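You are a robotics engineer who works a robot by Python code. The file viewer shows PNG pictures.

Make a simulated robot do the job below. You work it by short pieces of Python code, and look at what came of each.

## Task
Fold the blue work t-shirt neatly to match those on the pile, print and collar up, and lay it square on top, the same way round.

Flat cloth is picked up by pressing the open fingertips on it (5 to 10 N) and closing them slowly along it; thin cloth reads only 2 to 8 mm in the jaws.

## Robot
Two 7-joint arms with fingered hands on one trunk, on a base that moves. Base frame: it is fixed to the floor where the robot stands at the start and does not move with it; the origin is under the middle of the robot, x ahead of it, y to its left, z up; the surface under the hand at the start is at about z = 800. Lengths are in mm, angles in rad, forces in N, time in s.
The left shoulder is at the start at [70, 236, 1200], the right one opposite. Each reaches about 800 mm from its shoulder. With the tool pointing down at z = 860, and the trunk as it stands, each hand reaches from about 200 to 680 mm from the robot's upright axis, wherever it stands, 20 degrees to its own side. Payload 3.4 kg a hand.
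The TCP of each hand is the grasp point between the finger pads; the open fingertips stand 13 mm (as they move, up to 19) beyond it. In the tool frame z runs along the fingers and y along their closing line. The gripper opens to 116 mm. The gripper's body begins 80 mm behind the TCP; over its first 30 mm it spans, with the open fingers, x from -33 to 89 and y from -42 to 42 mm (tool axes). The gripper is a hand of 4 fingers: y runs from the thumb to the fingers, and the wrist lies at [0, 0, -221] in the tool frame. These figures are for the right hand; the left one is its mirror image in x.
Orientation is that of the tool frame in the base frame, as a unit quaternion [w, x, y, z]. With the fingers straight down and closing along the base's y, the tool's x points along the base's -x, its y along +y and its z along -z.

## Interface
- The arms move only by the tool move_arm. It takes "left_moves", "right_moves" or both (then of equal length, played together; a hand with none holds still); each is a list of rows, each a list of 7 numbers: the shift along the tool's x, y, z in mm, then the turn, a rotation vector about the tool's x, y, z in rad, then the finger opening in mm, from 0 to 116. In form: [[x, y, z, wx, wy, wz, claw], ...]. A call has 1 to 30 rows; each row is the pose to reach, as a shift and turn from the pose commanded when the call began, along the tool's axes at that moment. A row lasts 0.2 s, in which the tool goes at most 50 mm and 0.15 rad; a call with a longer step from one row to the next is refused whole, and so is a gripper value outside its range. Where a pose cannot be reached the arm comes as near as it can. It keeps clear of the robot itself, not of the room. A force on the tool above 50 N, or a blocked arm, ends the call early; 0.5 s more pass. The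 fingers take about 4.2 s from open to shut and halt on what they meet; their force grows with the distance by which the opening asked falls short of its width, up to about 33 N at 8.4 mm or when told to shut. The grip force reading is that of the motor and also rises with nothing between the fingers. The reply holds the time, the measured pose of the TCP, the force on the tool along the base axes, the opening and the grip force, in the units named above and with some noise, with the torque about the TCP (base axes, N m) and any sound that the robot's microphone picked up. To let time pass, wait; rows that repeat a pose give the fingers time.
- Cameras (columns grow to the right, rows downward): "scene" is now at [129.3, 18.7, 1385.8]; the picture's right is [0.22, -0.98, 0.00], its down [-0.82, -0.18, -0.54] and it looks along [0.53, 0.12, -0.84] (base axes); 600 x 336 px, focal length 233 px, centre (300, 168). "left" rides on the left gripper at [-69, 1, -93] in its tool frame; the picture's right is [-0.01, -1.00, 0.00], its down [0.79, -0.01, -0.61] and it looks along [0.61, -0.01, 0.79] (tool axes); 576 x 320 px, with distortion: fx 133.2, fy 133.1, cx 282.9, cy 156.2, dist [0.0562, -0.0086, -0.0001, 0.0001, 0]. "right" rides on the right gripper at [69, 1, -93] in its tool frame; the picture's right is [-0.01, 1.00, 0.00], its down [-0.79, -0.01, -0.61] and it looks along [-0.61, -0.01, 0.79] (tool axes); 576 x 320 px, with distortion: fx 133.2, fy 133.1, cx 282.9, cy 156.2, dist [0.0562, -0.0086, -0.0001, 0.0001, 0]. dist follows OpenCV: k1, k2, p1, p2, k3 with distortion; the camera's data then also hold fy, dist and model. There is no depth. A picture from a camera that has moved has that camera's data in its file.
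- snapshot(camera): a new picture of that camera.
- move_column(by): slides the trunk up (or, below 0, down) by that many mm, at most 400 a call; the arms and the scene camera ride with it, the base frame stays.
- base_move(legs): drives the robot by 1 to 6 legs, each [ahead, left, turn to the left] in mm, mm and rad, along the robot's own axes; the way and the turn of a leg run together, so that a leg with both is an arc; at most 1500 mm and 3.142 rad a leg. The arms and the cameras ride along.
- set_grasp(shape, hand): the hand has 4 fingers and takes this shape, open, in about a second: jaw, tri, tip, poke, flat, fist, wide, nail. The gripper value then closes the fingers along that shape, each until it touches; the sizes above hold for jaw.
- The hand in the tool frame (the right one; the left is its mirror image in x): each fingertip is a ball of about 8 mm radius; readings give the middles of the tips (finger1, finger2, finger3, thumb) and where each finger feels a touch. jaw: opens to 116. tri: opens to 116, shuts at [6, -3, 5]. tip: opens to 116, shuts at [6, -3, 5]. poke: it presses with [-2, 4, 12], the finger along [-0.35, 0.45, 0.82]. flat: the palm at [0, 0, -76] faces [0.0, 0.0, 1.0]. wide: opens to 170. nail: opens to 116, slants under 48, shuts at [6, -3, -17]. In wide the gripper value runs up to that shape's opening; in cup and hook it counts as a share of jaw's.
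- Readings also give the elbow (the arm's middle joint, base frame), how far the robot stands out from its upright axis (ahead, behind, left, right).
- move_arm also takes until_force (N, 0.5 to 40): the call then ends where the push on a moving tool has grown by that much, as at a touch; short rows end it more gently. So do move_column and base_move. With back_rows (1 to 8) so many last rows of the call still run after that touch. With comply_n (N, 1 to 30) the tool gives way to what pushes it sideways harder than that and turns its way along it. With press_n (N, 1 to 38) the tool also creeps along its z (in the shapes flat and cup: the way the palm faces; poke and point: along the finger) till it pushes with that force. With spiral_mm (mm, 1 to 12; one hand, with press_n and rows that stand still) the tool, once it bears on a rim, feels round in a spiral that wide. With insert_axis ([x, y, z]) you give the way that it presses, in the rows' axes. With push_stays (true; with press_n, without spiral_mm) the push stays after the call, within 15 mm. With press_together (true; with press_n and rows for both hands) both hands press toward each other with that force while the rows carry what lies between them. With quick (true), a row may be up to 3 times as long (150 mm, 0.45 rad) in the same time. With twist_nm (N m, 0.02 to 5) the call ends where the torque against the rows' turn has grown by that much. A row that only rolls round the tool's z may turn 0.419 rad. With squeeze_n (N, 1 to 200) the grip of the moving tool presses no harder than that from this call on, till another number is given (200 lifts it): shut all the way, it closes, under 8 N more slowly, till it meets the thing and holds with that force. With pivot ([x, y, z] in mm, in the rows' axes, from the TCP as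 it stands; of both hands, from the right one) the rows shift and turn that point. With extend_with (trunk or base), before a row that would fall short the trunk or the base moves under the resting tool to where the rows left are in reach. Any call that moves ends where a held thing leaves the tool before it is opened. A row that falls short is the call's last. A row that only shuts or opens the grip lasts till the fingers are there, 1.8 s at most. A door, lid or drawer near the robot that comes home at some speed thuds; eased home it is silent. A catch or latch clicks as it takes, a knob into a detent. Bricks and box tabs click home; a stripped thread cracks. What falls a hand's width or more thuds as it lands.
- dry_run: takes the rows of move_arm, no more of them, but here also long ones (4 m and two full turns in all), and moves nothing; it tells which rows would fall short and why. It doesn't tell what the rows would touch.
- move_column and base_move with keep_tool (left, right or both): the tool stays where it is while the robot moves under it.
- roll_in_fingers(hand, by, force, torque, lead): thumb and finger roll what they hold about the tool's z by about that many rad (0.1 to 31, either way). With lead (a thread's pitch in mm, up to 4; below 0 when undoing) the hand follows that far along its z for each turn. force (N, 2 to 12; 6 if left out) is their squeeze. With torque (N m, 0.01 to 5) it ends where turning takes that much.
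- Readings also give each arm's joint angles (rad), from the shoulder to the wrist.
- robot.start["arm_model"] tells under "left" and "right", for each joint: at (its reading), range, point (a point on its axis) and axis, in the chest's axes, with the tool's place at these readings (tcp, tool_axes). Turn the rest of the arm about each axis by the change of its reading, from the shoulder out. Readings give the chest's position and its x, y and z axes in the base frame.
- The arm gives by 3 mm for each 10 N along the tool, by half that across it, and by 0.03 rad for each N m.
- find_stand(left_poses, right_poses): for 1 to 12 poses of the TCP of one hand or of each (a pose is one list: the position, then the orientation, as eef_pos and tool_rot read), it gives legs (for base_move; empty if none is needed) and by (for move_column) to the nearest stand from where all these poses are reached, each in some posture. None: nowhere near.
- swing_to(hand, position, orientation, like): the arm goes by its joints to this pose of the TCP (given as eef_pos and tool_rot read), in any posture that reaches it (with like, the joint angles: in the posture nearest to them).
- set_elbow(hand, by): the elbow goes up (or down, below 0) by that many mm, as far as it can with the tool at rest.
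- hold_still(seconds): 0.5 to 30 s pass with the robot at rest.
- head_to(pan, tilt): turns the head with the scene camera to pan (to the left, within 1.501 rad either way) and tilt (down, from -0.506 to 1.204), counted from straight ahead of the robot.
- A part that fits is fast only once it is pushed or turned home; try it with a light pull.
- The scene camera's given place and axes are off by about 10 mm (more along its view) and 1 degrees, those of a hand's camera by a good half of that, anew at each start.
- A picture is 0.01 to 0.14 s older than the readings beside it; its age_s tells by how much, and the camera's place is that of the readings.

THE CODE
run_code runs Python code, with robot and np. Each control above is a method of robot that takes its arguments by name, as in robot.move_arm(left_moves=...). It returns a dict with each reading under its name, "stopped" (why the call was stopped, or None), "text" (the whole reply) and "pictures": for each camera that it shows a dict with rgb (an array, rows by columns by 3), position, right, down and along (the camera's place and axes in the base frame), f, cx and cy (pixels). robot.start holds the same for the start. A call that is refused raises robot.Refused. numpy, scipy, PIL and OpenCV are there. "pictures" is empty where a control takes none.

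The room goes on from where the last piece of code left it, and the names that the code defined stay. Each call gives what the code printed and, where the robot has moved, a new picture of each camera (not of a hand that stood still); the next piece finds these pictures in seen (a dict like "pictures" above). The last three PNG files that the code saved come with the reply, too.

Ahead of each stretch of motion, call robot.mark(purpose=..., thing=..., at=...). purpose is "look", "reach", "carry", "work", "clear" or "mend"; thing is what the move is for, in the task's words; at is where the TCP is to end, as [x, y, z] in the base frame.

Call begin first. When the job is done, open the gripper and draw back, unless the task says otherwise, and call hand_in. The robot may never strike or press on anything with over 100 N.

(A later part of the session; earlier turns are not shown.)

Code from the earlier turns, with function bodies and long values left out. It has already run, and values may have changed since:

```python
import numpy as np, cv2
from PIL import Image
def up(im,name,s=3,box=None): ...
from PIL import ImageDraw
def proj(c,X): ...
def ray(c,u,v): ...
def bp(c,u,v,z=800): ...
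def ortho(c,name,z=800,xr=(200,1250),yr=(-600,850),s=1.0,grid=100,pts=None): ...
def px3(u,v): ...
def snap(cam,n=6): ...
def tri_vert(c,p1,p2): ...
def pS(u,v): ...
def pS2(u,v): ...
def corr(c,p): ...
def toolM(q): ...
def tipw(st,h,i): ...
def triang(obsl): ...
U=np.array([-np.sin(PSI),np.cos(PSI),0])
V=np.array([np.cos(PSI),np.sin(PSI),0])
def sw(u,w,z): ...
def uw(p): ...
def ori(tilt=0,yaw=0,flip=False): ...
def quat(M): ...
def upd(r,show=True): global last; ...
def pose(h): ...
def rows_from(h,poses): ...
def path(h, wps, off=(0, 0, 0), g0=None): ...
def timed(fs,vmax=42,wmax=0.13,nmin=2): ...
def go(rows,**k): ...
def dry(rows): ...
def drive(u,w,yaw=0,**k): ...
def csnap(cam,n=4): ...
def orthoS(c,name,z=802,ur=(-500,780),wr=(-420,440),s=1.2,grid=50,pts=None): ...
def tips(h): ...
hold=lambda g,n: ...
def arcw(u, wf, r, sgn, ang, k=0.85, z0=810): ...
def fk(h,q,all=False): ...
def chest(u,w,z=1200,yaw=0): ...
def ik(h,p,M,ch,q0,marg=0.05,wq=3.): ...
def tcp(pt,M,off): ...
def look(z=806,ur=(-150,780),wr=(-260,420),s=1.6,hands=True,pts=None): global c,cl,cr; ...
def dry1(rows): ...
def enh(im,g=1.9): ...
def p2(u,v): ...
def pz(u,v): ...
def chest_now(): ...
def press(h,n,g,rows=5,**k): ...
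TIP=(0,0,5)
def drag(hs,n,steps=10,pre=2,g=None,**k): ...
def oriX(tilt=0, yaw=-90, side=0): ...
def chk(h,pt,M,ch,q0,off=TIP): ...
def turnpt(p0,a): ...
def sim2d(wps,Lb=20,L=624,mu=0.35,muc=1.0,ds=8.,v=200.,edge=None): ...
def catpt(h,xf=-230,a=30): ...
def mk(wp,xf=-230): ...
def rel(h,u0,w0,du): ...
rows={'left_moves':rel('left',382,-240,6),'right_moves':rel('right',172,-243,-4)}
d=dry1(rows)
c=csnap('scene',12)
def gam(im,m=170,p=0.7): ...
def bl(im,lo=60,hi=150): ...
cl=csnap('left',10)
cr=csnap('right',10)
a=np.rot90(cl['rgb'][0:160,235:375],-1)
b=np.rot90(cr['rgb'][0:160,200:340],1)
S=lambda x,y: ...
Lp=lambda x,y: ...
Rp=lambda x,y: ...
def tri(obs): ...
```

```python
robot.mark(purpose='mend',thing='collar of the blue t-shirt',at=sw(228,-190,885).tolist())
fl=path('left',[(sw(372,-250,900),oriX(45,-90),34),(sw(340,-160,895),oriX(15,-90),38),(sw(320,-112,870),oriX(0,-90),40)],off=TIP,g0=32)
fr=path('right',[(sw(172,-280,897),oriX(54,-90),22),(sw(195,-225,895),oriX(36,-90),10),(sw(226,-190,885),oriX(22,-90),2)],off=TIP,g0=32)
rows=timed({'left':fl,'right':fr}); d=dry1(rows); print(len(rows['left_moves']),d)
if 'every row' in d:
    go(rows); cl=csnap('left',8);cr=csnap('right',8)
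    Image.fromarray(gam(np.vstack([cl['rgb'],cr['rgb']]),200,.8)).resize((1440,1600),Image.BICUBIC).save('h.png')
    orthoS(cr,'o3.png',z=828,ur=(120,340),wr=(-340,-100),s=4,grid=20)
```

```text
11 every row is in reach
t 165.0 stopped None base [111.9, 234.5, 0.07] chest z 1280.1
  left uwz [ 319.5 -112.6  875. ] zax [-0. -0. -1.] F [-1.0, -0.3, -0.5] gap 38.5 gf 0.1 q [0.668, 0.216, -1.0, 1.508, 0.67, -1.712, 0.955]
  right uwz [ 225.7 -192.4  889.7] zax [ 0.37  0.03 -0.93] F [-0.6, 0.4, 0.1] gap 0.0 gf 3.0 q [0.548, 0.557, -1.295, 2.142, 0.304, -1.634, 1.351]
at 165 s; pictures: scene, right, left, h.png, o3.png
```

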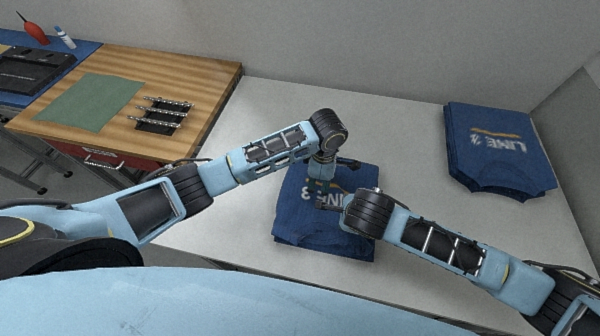

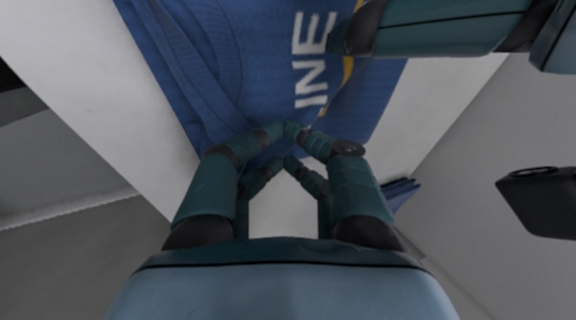

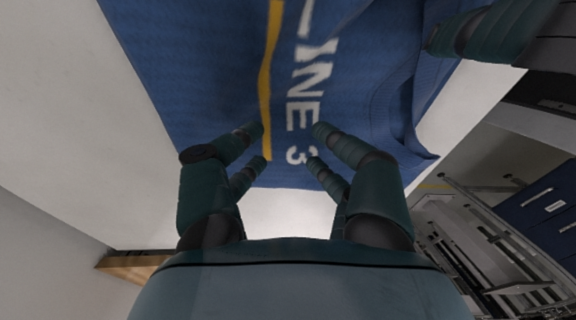

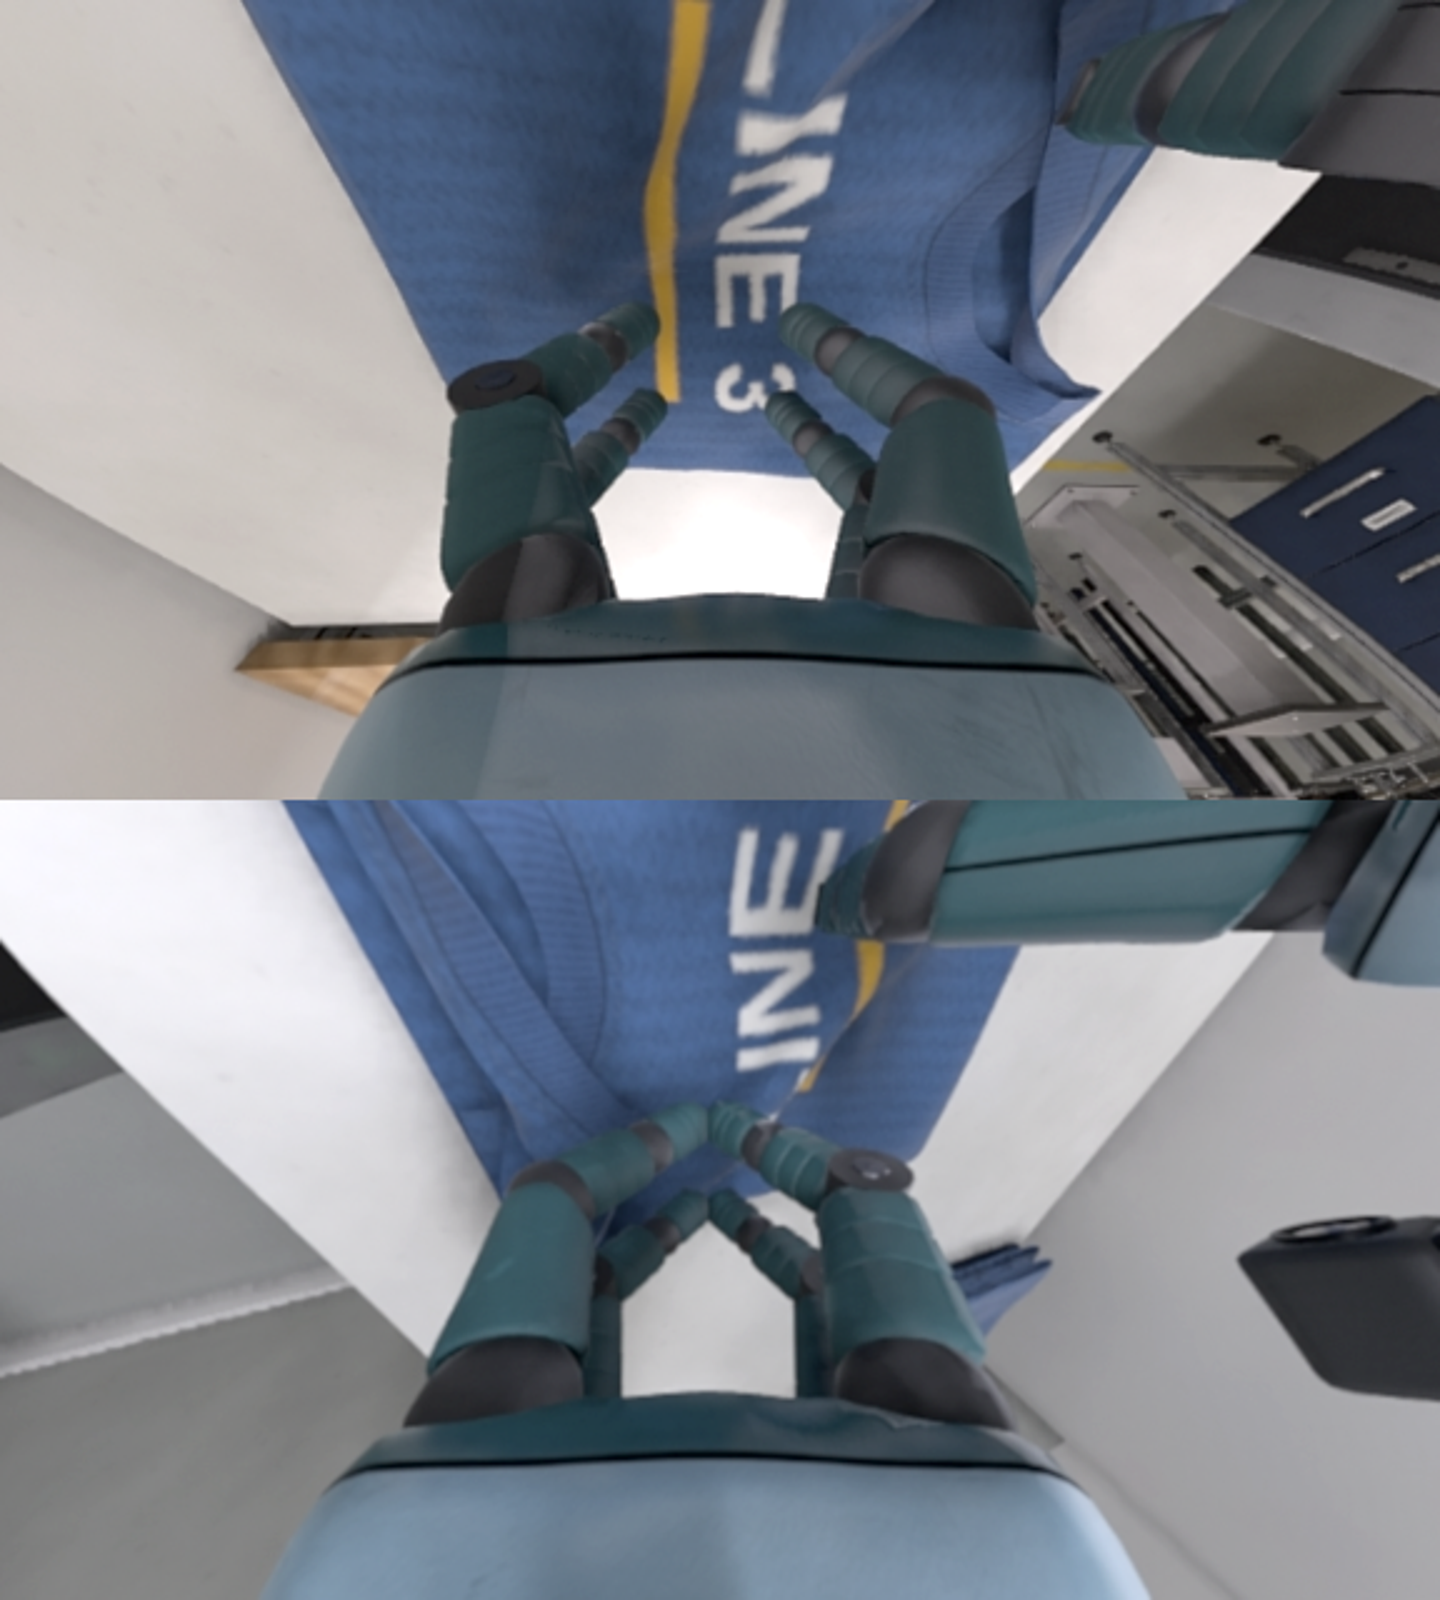

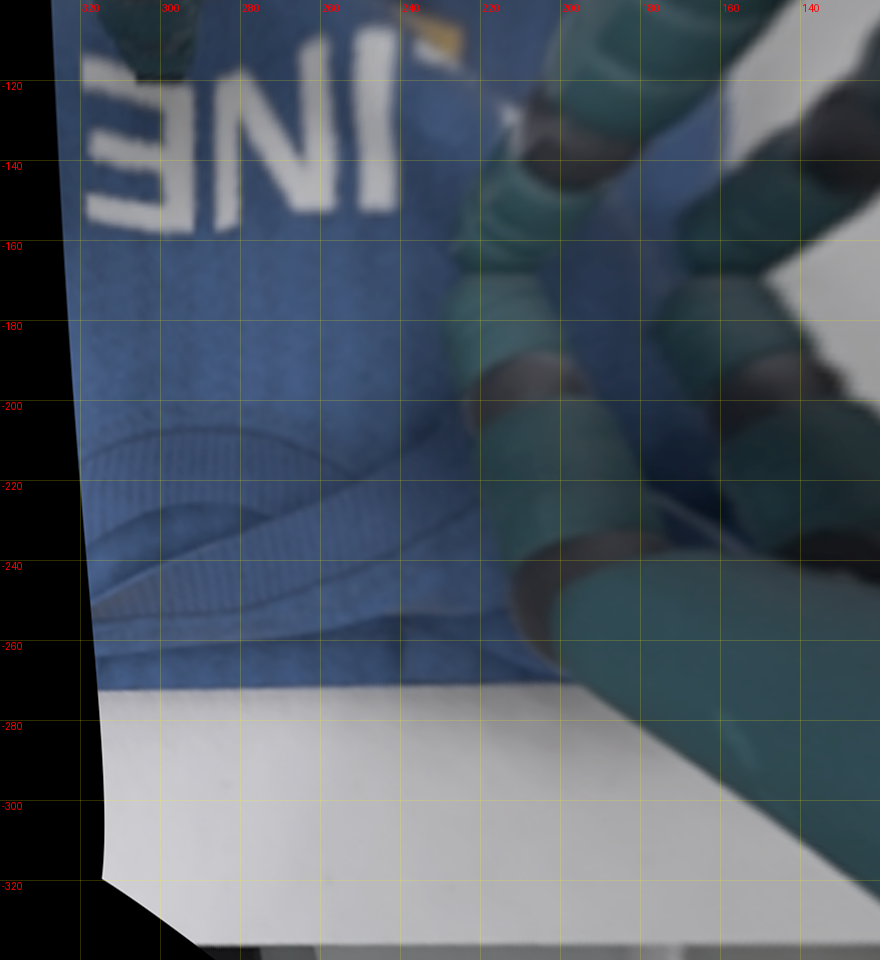

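```python
robot.mark(purpose='mend',thing='collar of the blue t-shirt',at=sw(231,-335,822).tolist())
fl=path('left',[(sw(320,-112,820),oriX(0,-90),40)],off=TIP,g0=40)
fr=path('right',[(sw(231,-190,846),oriX(22,-90),2)],off=TIP,g0=2)
rows=timed({'left':fl,'right':fr},vmax=22); d=dry1(rows); print(d)
assert 'every row' in d
go(rows)
press('left',8,40,rows=5,push_stays=True)
fr=path('right',[(sw(231,-196,829),oriX(22,-90),2),(sw(231,-225,828),oriX(22,-90),2),(sw(231,-270,826),oriX(20,-90),2),(sw(231,-305,821),oriX(18,-90),2),(sw(231,-338,819),oriX(16,-90),2),(sw(229,-350,845),oriX(16,-90),2)],off=TIP,g0=2)
rows=timed({'right':fr},vmax=13); d=dry1(rows); print(len(rows['right_moves']),d)
assert 'every row' in d
go(rows,until_force=12) if False else go(rows)
c=csnap('scene',8); up(c['rgb'][120:290,230:430],'s.png',7)
cl=csnap('left',8);cr=csnap('right',8)
Image.fromarray(gam(np.vstack([cl['rgb'],cr['rgb']]),200,.8)).resize((1440,1600),Image.BICUBIC).save('h.png')
```

```text
every row is in reach
t 166.5 stopped None base [111.9, 234.5, 0.07] chest z 1280.1
  left uwz [ 320.3 -112.1  825.1] zax [ 0.  0. -1.] F [-0.6, -0.2, 0.9] gap 38.7 gf 0.1 q [0.641, 0.199, -1.054, 1.377, 0.635, -1.573, 0.925]
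  right uwz [ 231.  -191.8  850.4] zax [ 0.37  0.02 -0.93] F [0.1, 0.3, 0.8] gap 1.0 gf 3.3 q [0.511, 0.522, -1.337, 2.021, 0.237, -1.543, 1.354]
t 168.1 stopped None base [111.9, 234.5, 0.07] chest z 1280.2
  left uwz [ 320.9 -111.9  820.9] zax [ 0.  0. -1.] F [-1.1, -0.5, 6.1] gap 39.3 gf 0.0 q [0.639, 0.195, -1.056, 1.36, 0.632, -1.56, 0.92]
  right uwz [ 230.8 -191.9  850.6] zax [ 0.37  0.02 -0.93] F [-0.1, 0.6, 0.5] gap 0.5 gf 15.9 q [0.511, 0.522, -1.337, 2.021, 0.239, -1.541, 1.354]
17 every row is in reach
t 172.2 stopped None base [111.9, 234.5, 0.07] chest z 1280.4
  left uwz [ 320.7 -111.8  820.2] zax [ 0.  0. -1.] F [-1.0, -0.6, 8.6] gap 39.3 gf 0.0 q [0.639, 0.19, -1.056, 1.351, 0.632, -1.559, 0.916]
  right uwz [ 228.7 -351.7  850. ] zax [ 0.27  0.02 -0.96] F [0.3, 0.7, 0.0] gap 0.0 gf 3.5 q [0.283, 0.583, -1.538, 2.297, 0.023, -1.712, 1.546]
at 172 s; pictures: scene, right, left, s.png, h.png
```

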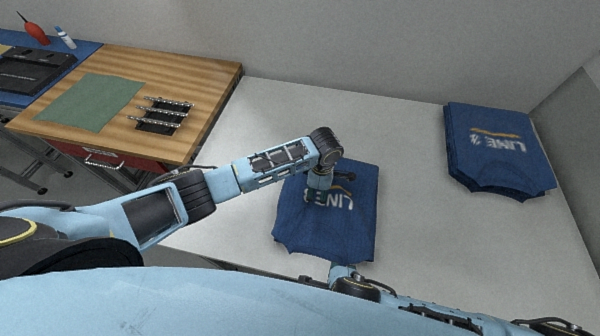

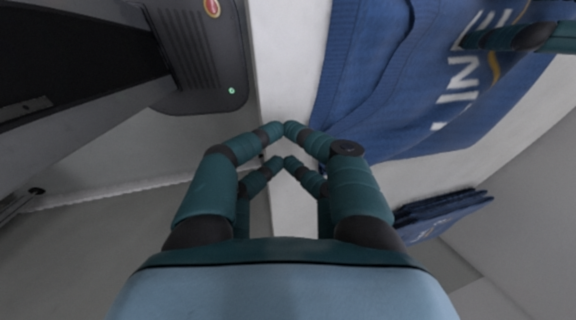

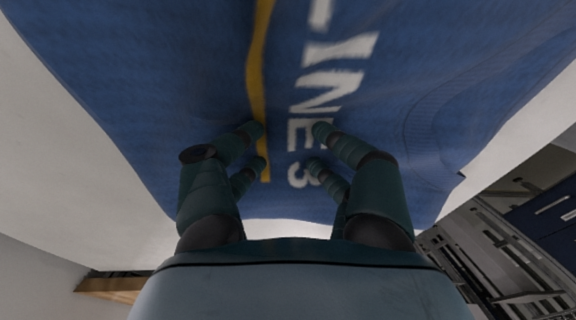

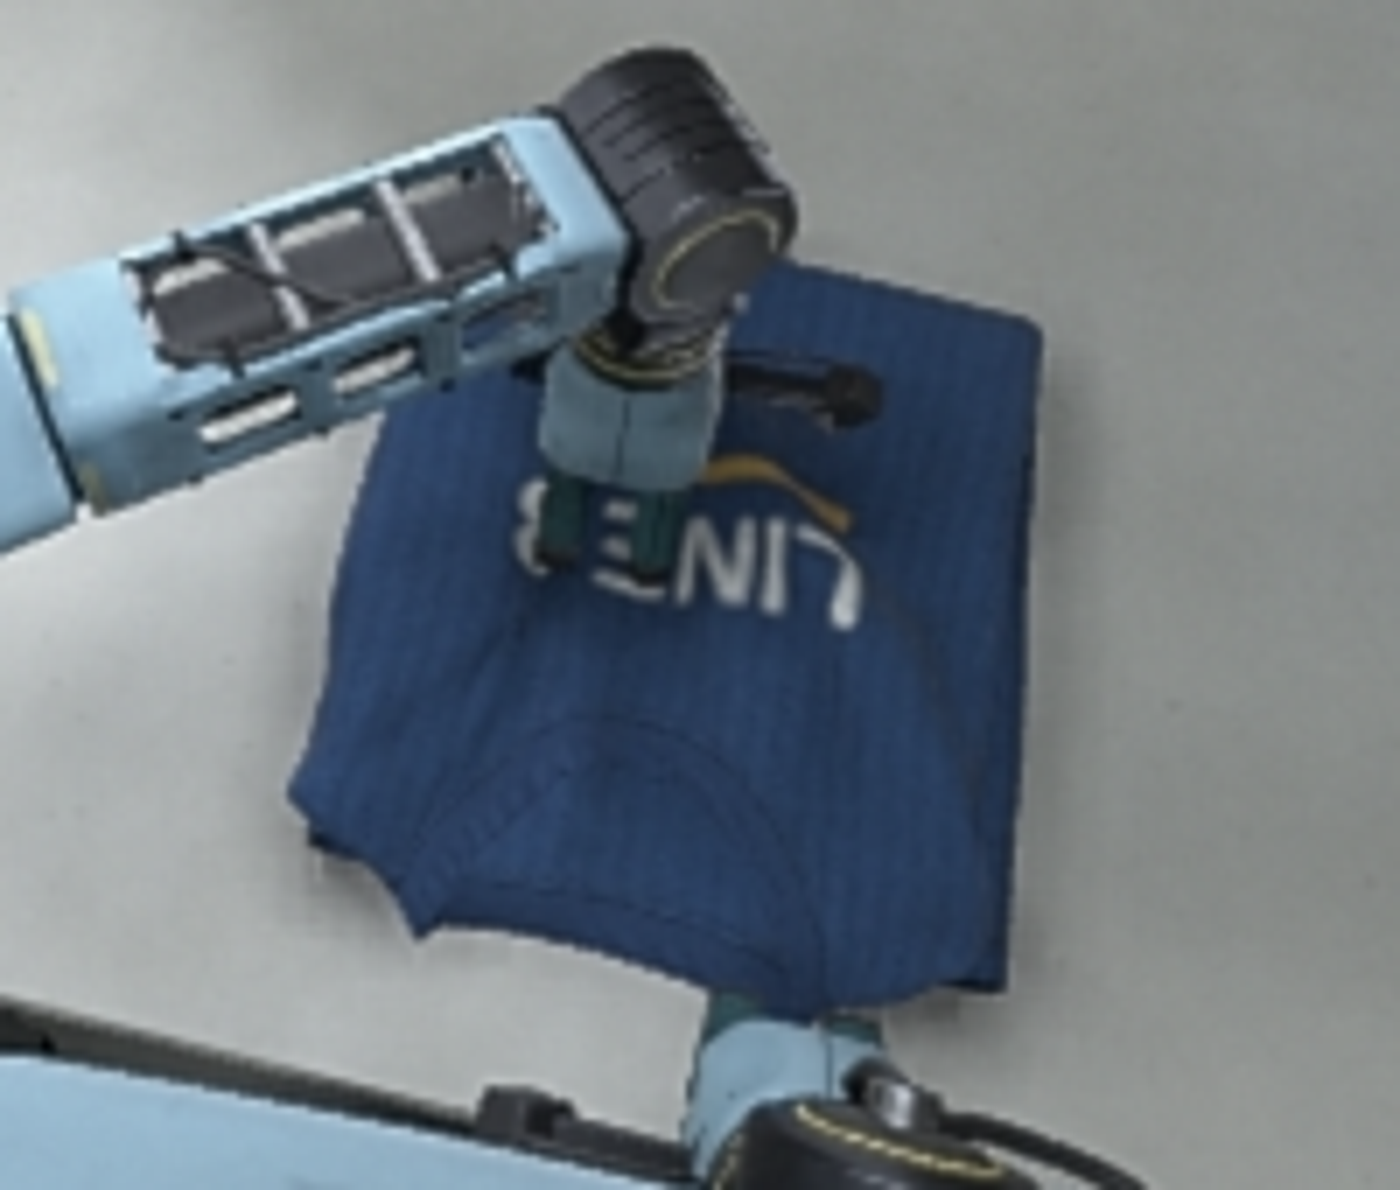

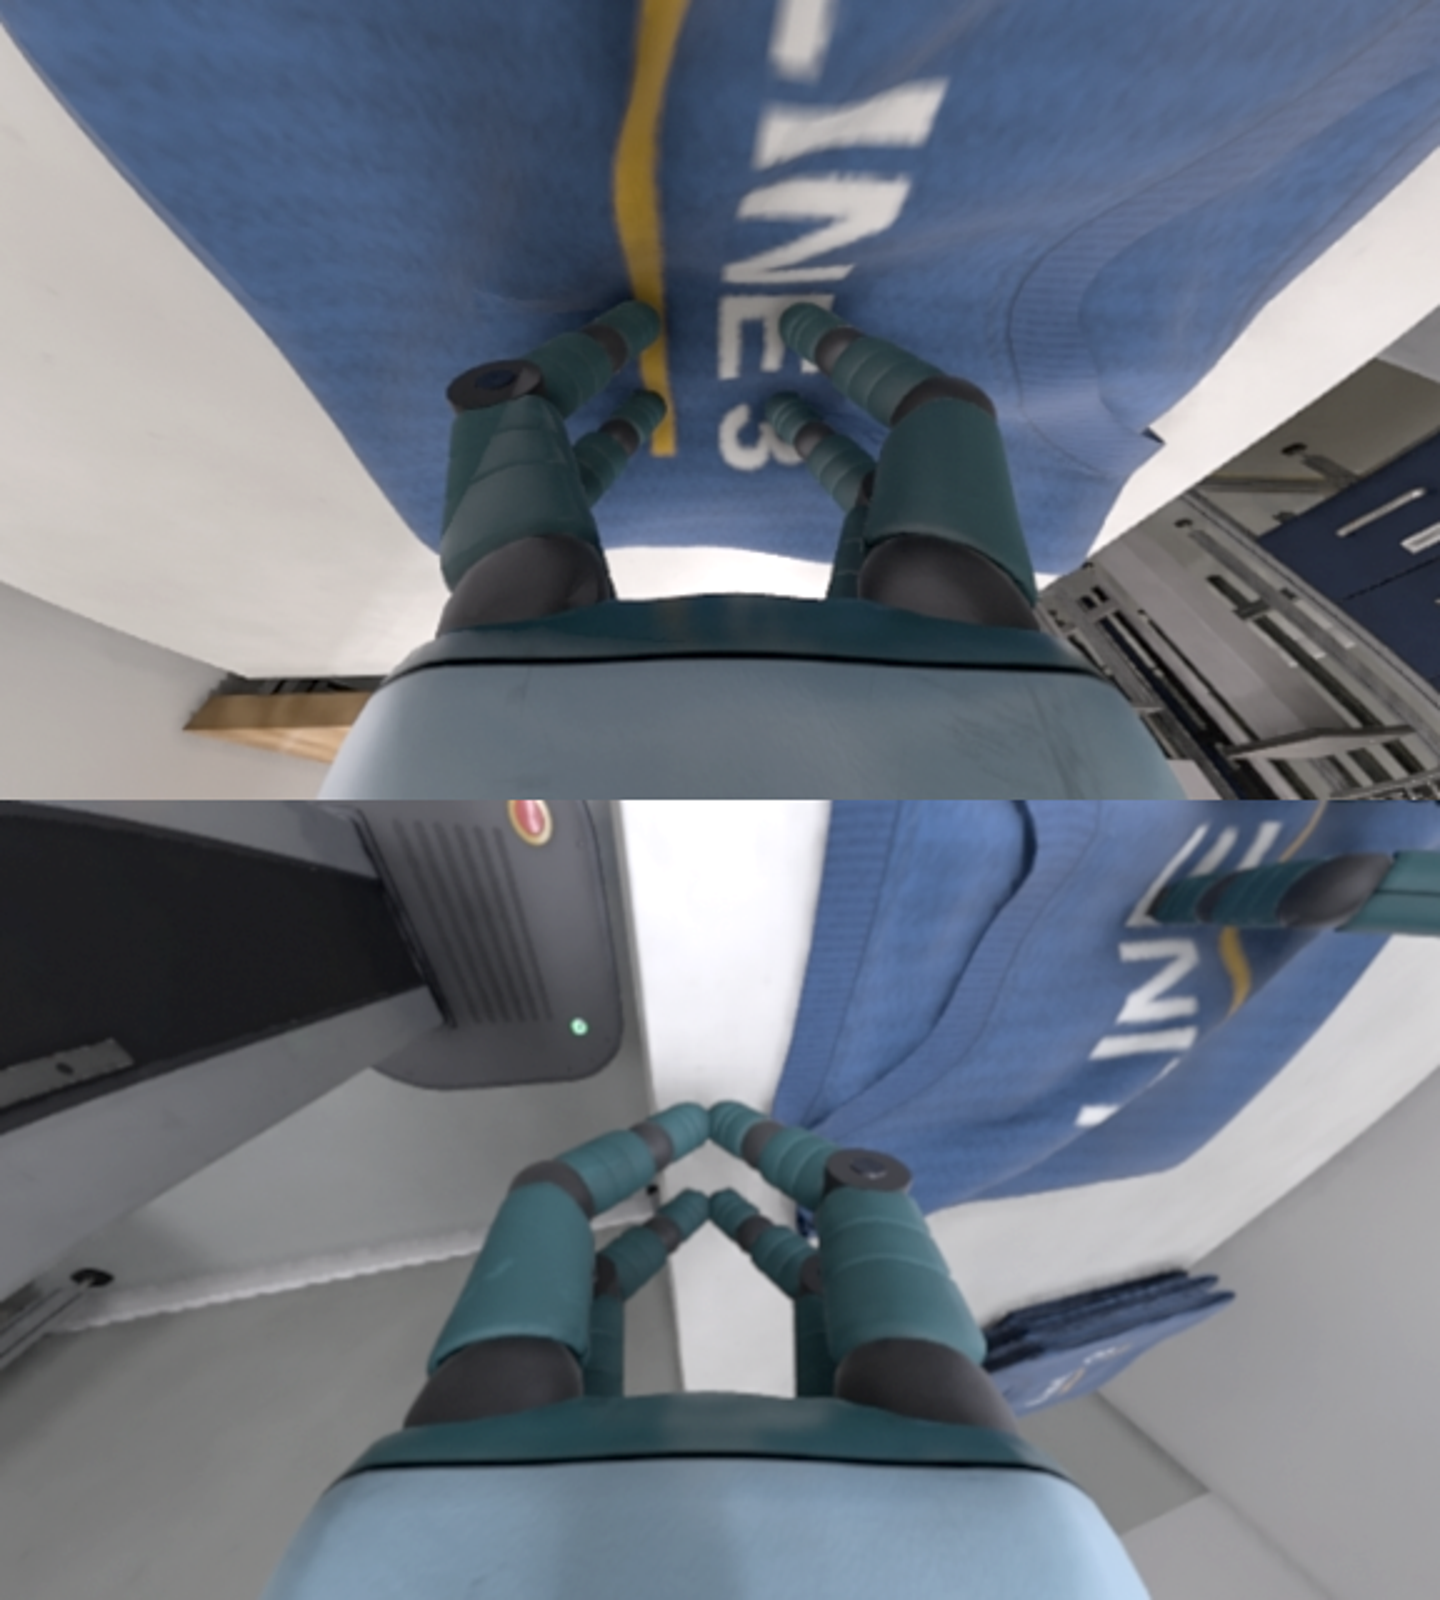

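```python
def crop(cam,x0,y0,x1,y1,s,name,f=lambda a:gam(a,200,.8)):
    im=Image.fromarray(f(cam['rgb'][y0:y1,x0:x1])).convert('RGB').resize(((x1-x0)*s,(y1-y0)*s),Image.LANCZOS); d=ImageDraw.Draw(im,'RGBA')
    for x in range((x0//20+1)*20,x1,20): d.line([((x-x0+.5)*s,0),((x-x0+.5)*s,im.height)],fill=(255,255,0,50)); d.text(((x-x0+.5)*s+2,2),str(x),fill=(255,0,0))
    for y in range((y0//20+1)*20,y1,20): d.line([(0,(y-y0+.5)*s),(im.width,(y-y0+.5)*s)],fill=(255,255,0,50)); d.text((2,(y-y0+.5)*s),str(y),fill=(255,0,0))
    im.save(name)
crop(c,262,150,392,280,9,'z.png',lambda a:bl(a,45,145)); crop(cr,300,0,560,200,6,'h.png')
```

```text
at 172 s; pictures: z.png, h.png
```

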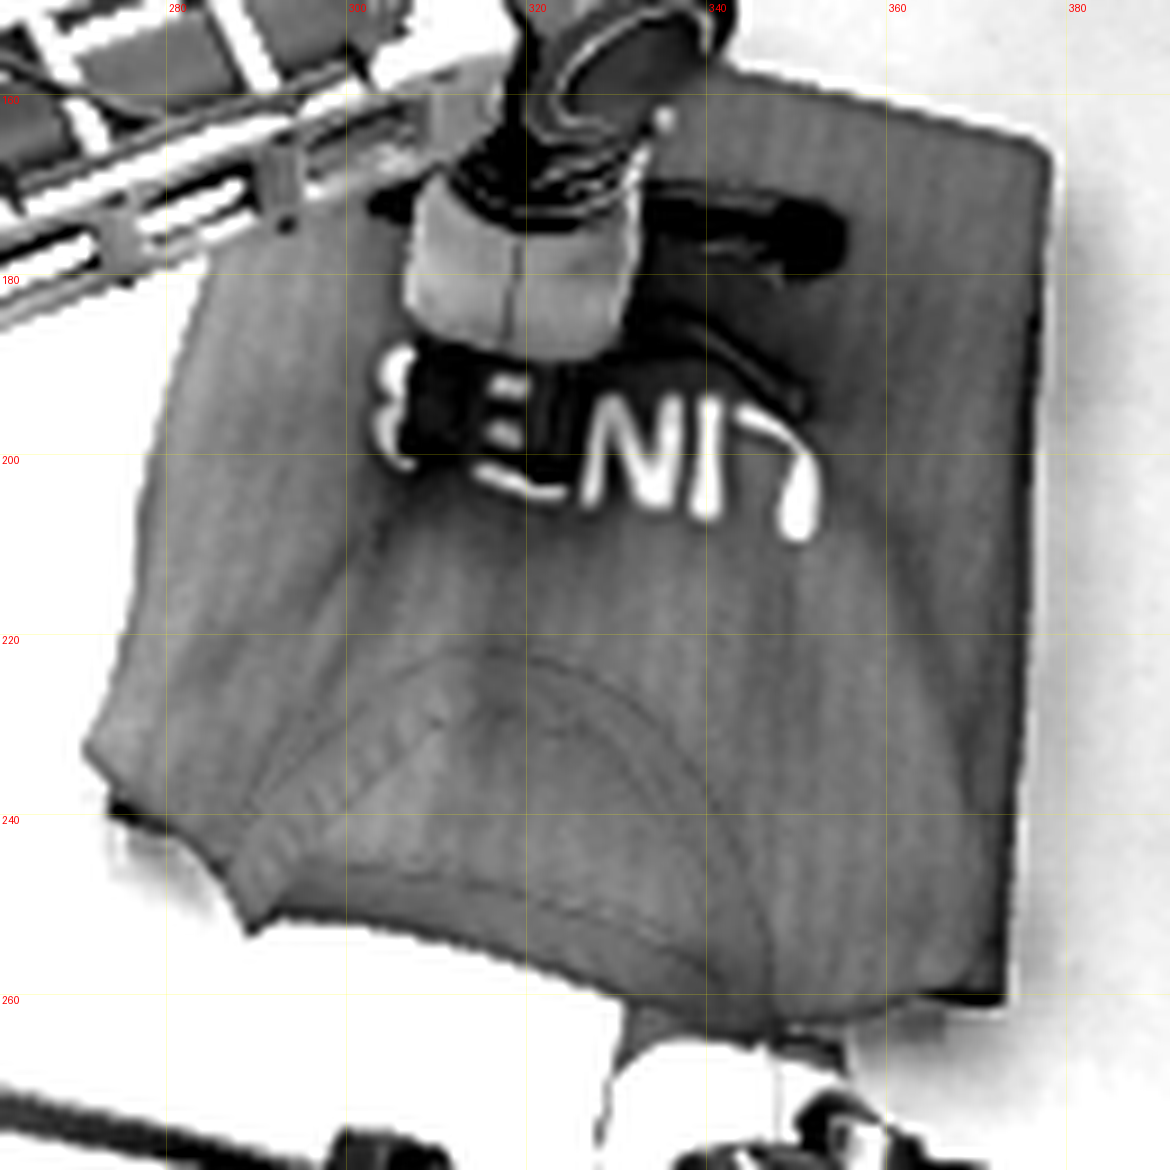

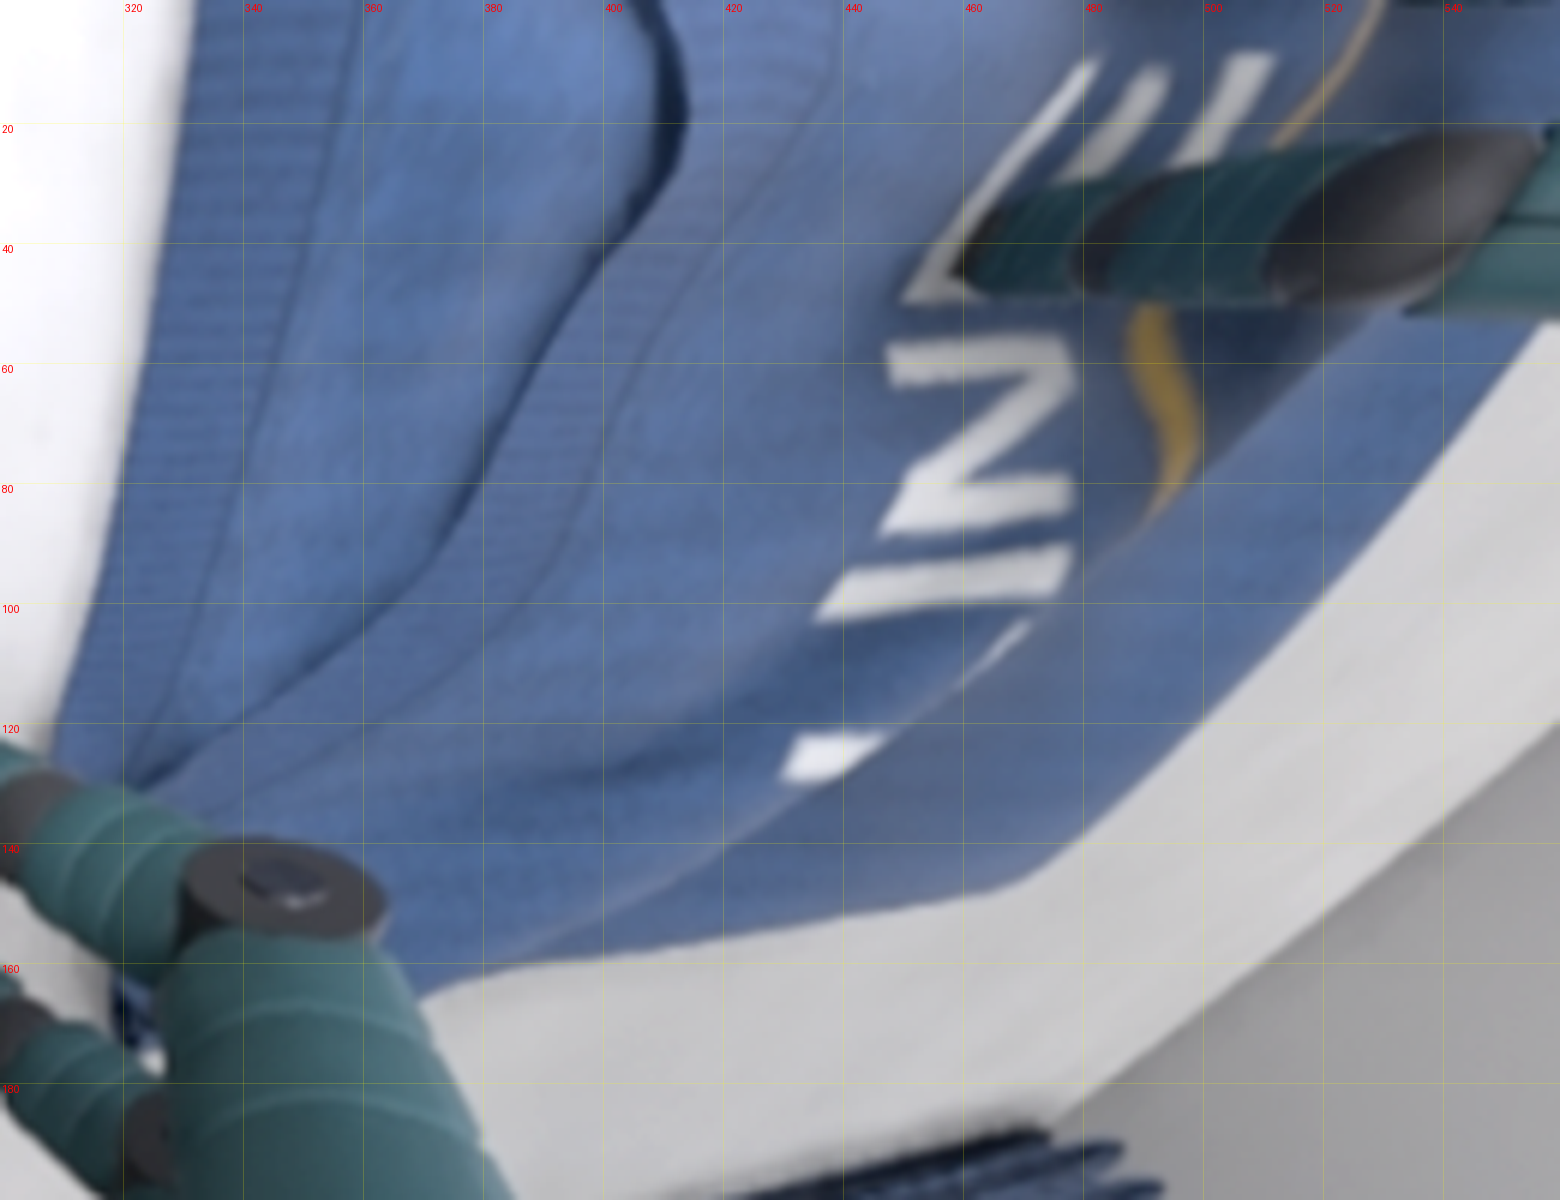

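```python
for n,a,b in [('L near',(350.2,209.3),(431,126)),('I near',(340,207),(438,99)),('I far',(340.5,193.7),(477,94.5)),('L far-left',(343.5,195.3),(470,104)),('N near-left',(327,205.5),(447.5,60)),('N far right',(336.3,193.7),(478,82)),('fold right',(377.5,166),(470,146))]:
    print(n,tri([(c,a),(cr,b)]))
orthoS(c,'o1.png',z=822,ur=(80,480),wr=(-380,80),s=2.4)
```

```text
L near (array([ 220., -159.,  836.]), [0.6, 0.6])
I near (array([ 248., -152.,  822.]), [0.8, 0.8])
I far (array([ 252., -116.,  833.]), [1.4, 1.4])
L far-left (array([ 243., -120.,  836.]), [1.6, 1.6])
N near-left (array([ 284., -149.,  806.]), [1.0, 1.0])
N far right (array([ 263., -115.,  826.]), [1.4, 1.4])
fold right (array([148.,  15., 820.]), [0.4, 0.4])
at 172 s; pictures: o1.png
```

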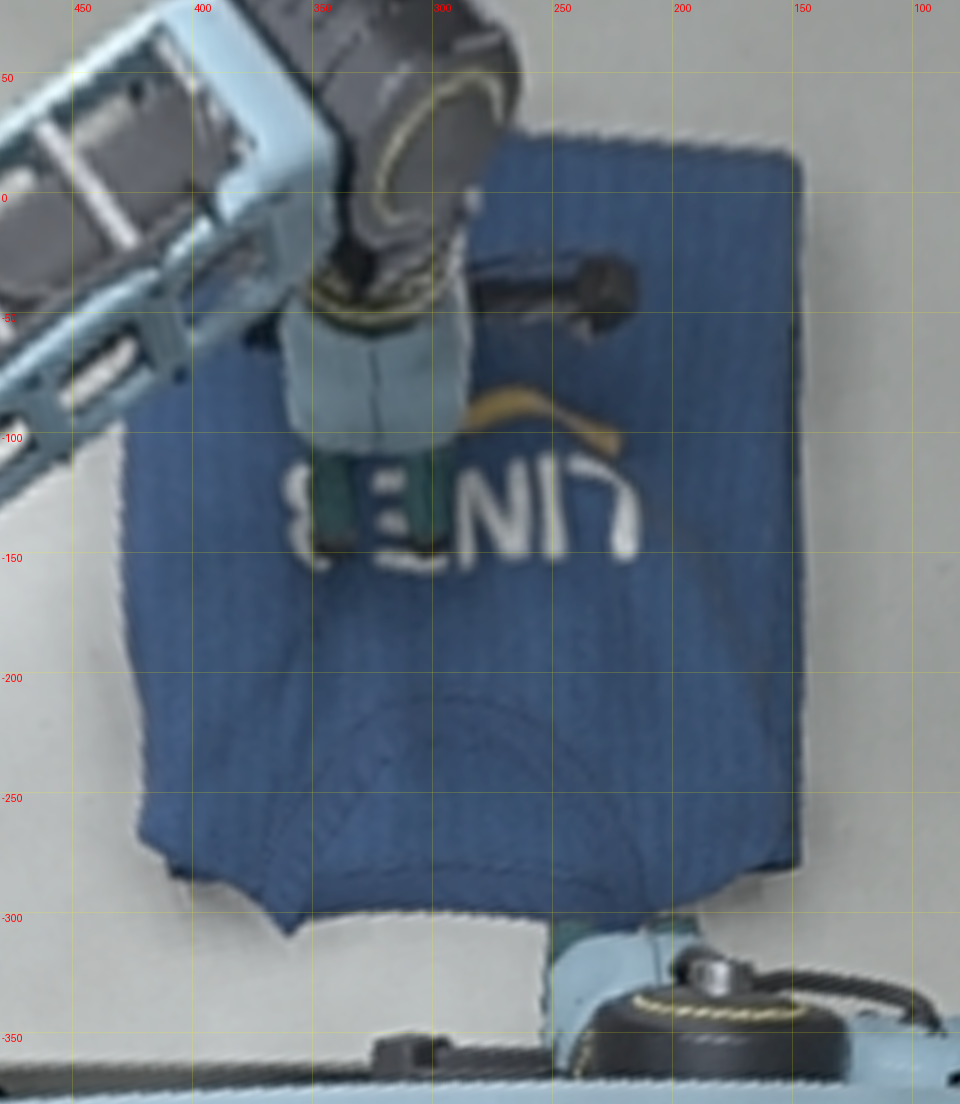

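```python
robot.mark(purpose='reach',thing='folded blue t-shirt',at=sw(184,-190,826).tolist())
fr=path('right',[(sw(215,-310,872),oriX(10,-90),18),(sw(188,-205,868),oriX(1,-90),40),(sw(184,-190,826),oriX(0,-90),40)],off=TIP,g0=2)
rows=timed({'right':fr},vmax=34); d=dry1(rows); print(len(rows['right_moves']),d)
assert 'every row' in d
go(rows)
robot.mark(purpose='carry',thing='folded blue t-shirt',at=sw(84,-230,826).tolist())
pl,Ml=pose('left');pr,Mr=pose('right')
D=-100*U-40*V
test={'left_moves':rows_from('left',[(pl+D*k/4,Ml,40) for k in range(1,5)]),'right_moves':rows_from('right',[(pr+D*k/4,Mr,40) for k in range(1,5)])}
print(dry1(test))
look(z=822,ur=(-420,480),wr=(-380,420),s=1.5)
```

```text
8 every row is in reach
t 174.4 stopped None base [111.9, 234.5, 0.07] chest z 1280.1
  left uwz [ 320.7 -111.9  820.6] zax [ 0.  0. -1.] F [-1.2, -0.6, 7.3] gap 39.3 gf 0.1 q [0.639, 0.194, -1.056, 1.358, 0.632, -1.56, 0.918]
  right uwz [ 183.8 -189.8  831.3] zax [ 0.  0. -1.] F [-0.1, 0.3, 0.1] gap 40.0 gf 0.1 q [0.513, 0.562, -1.115, 1.848, 0.698, -1.574, 1.066]
every row is in reach
at 174 s; pictures: scene, right, s.png, o1.png, h.png
```

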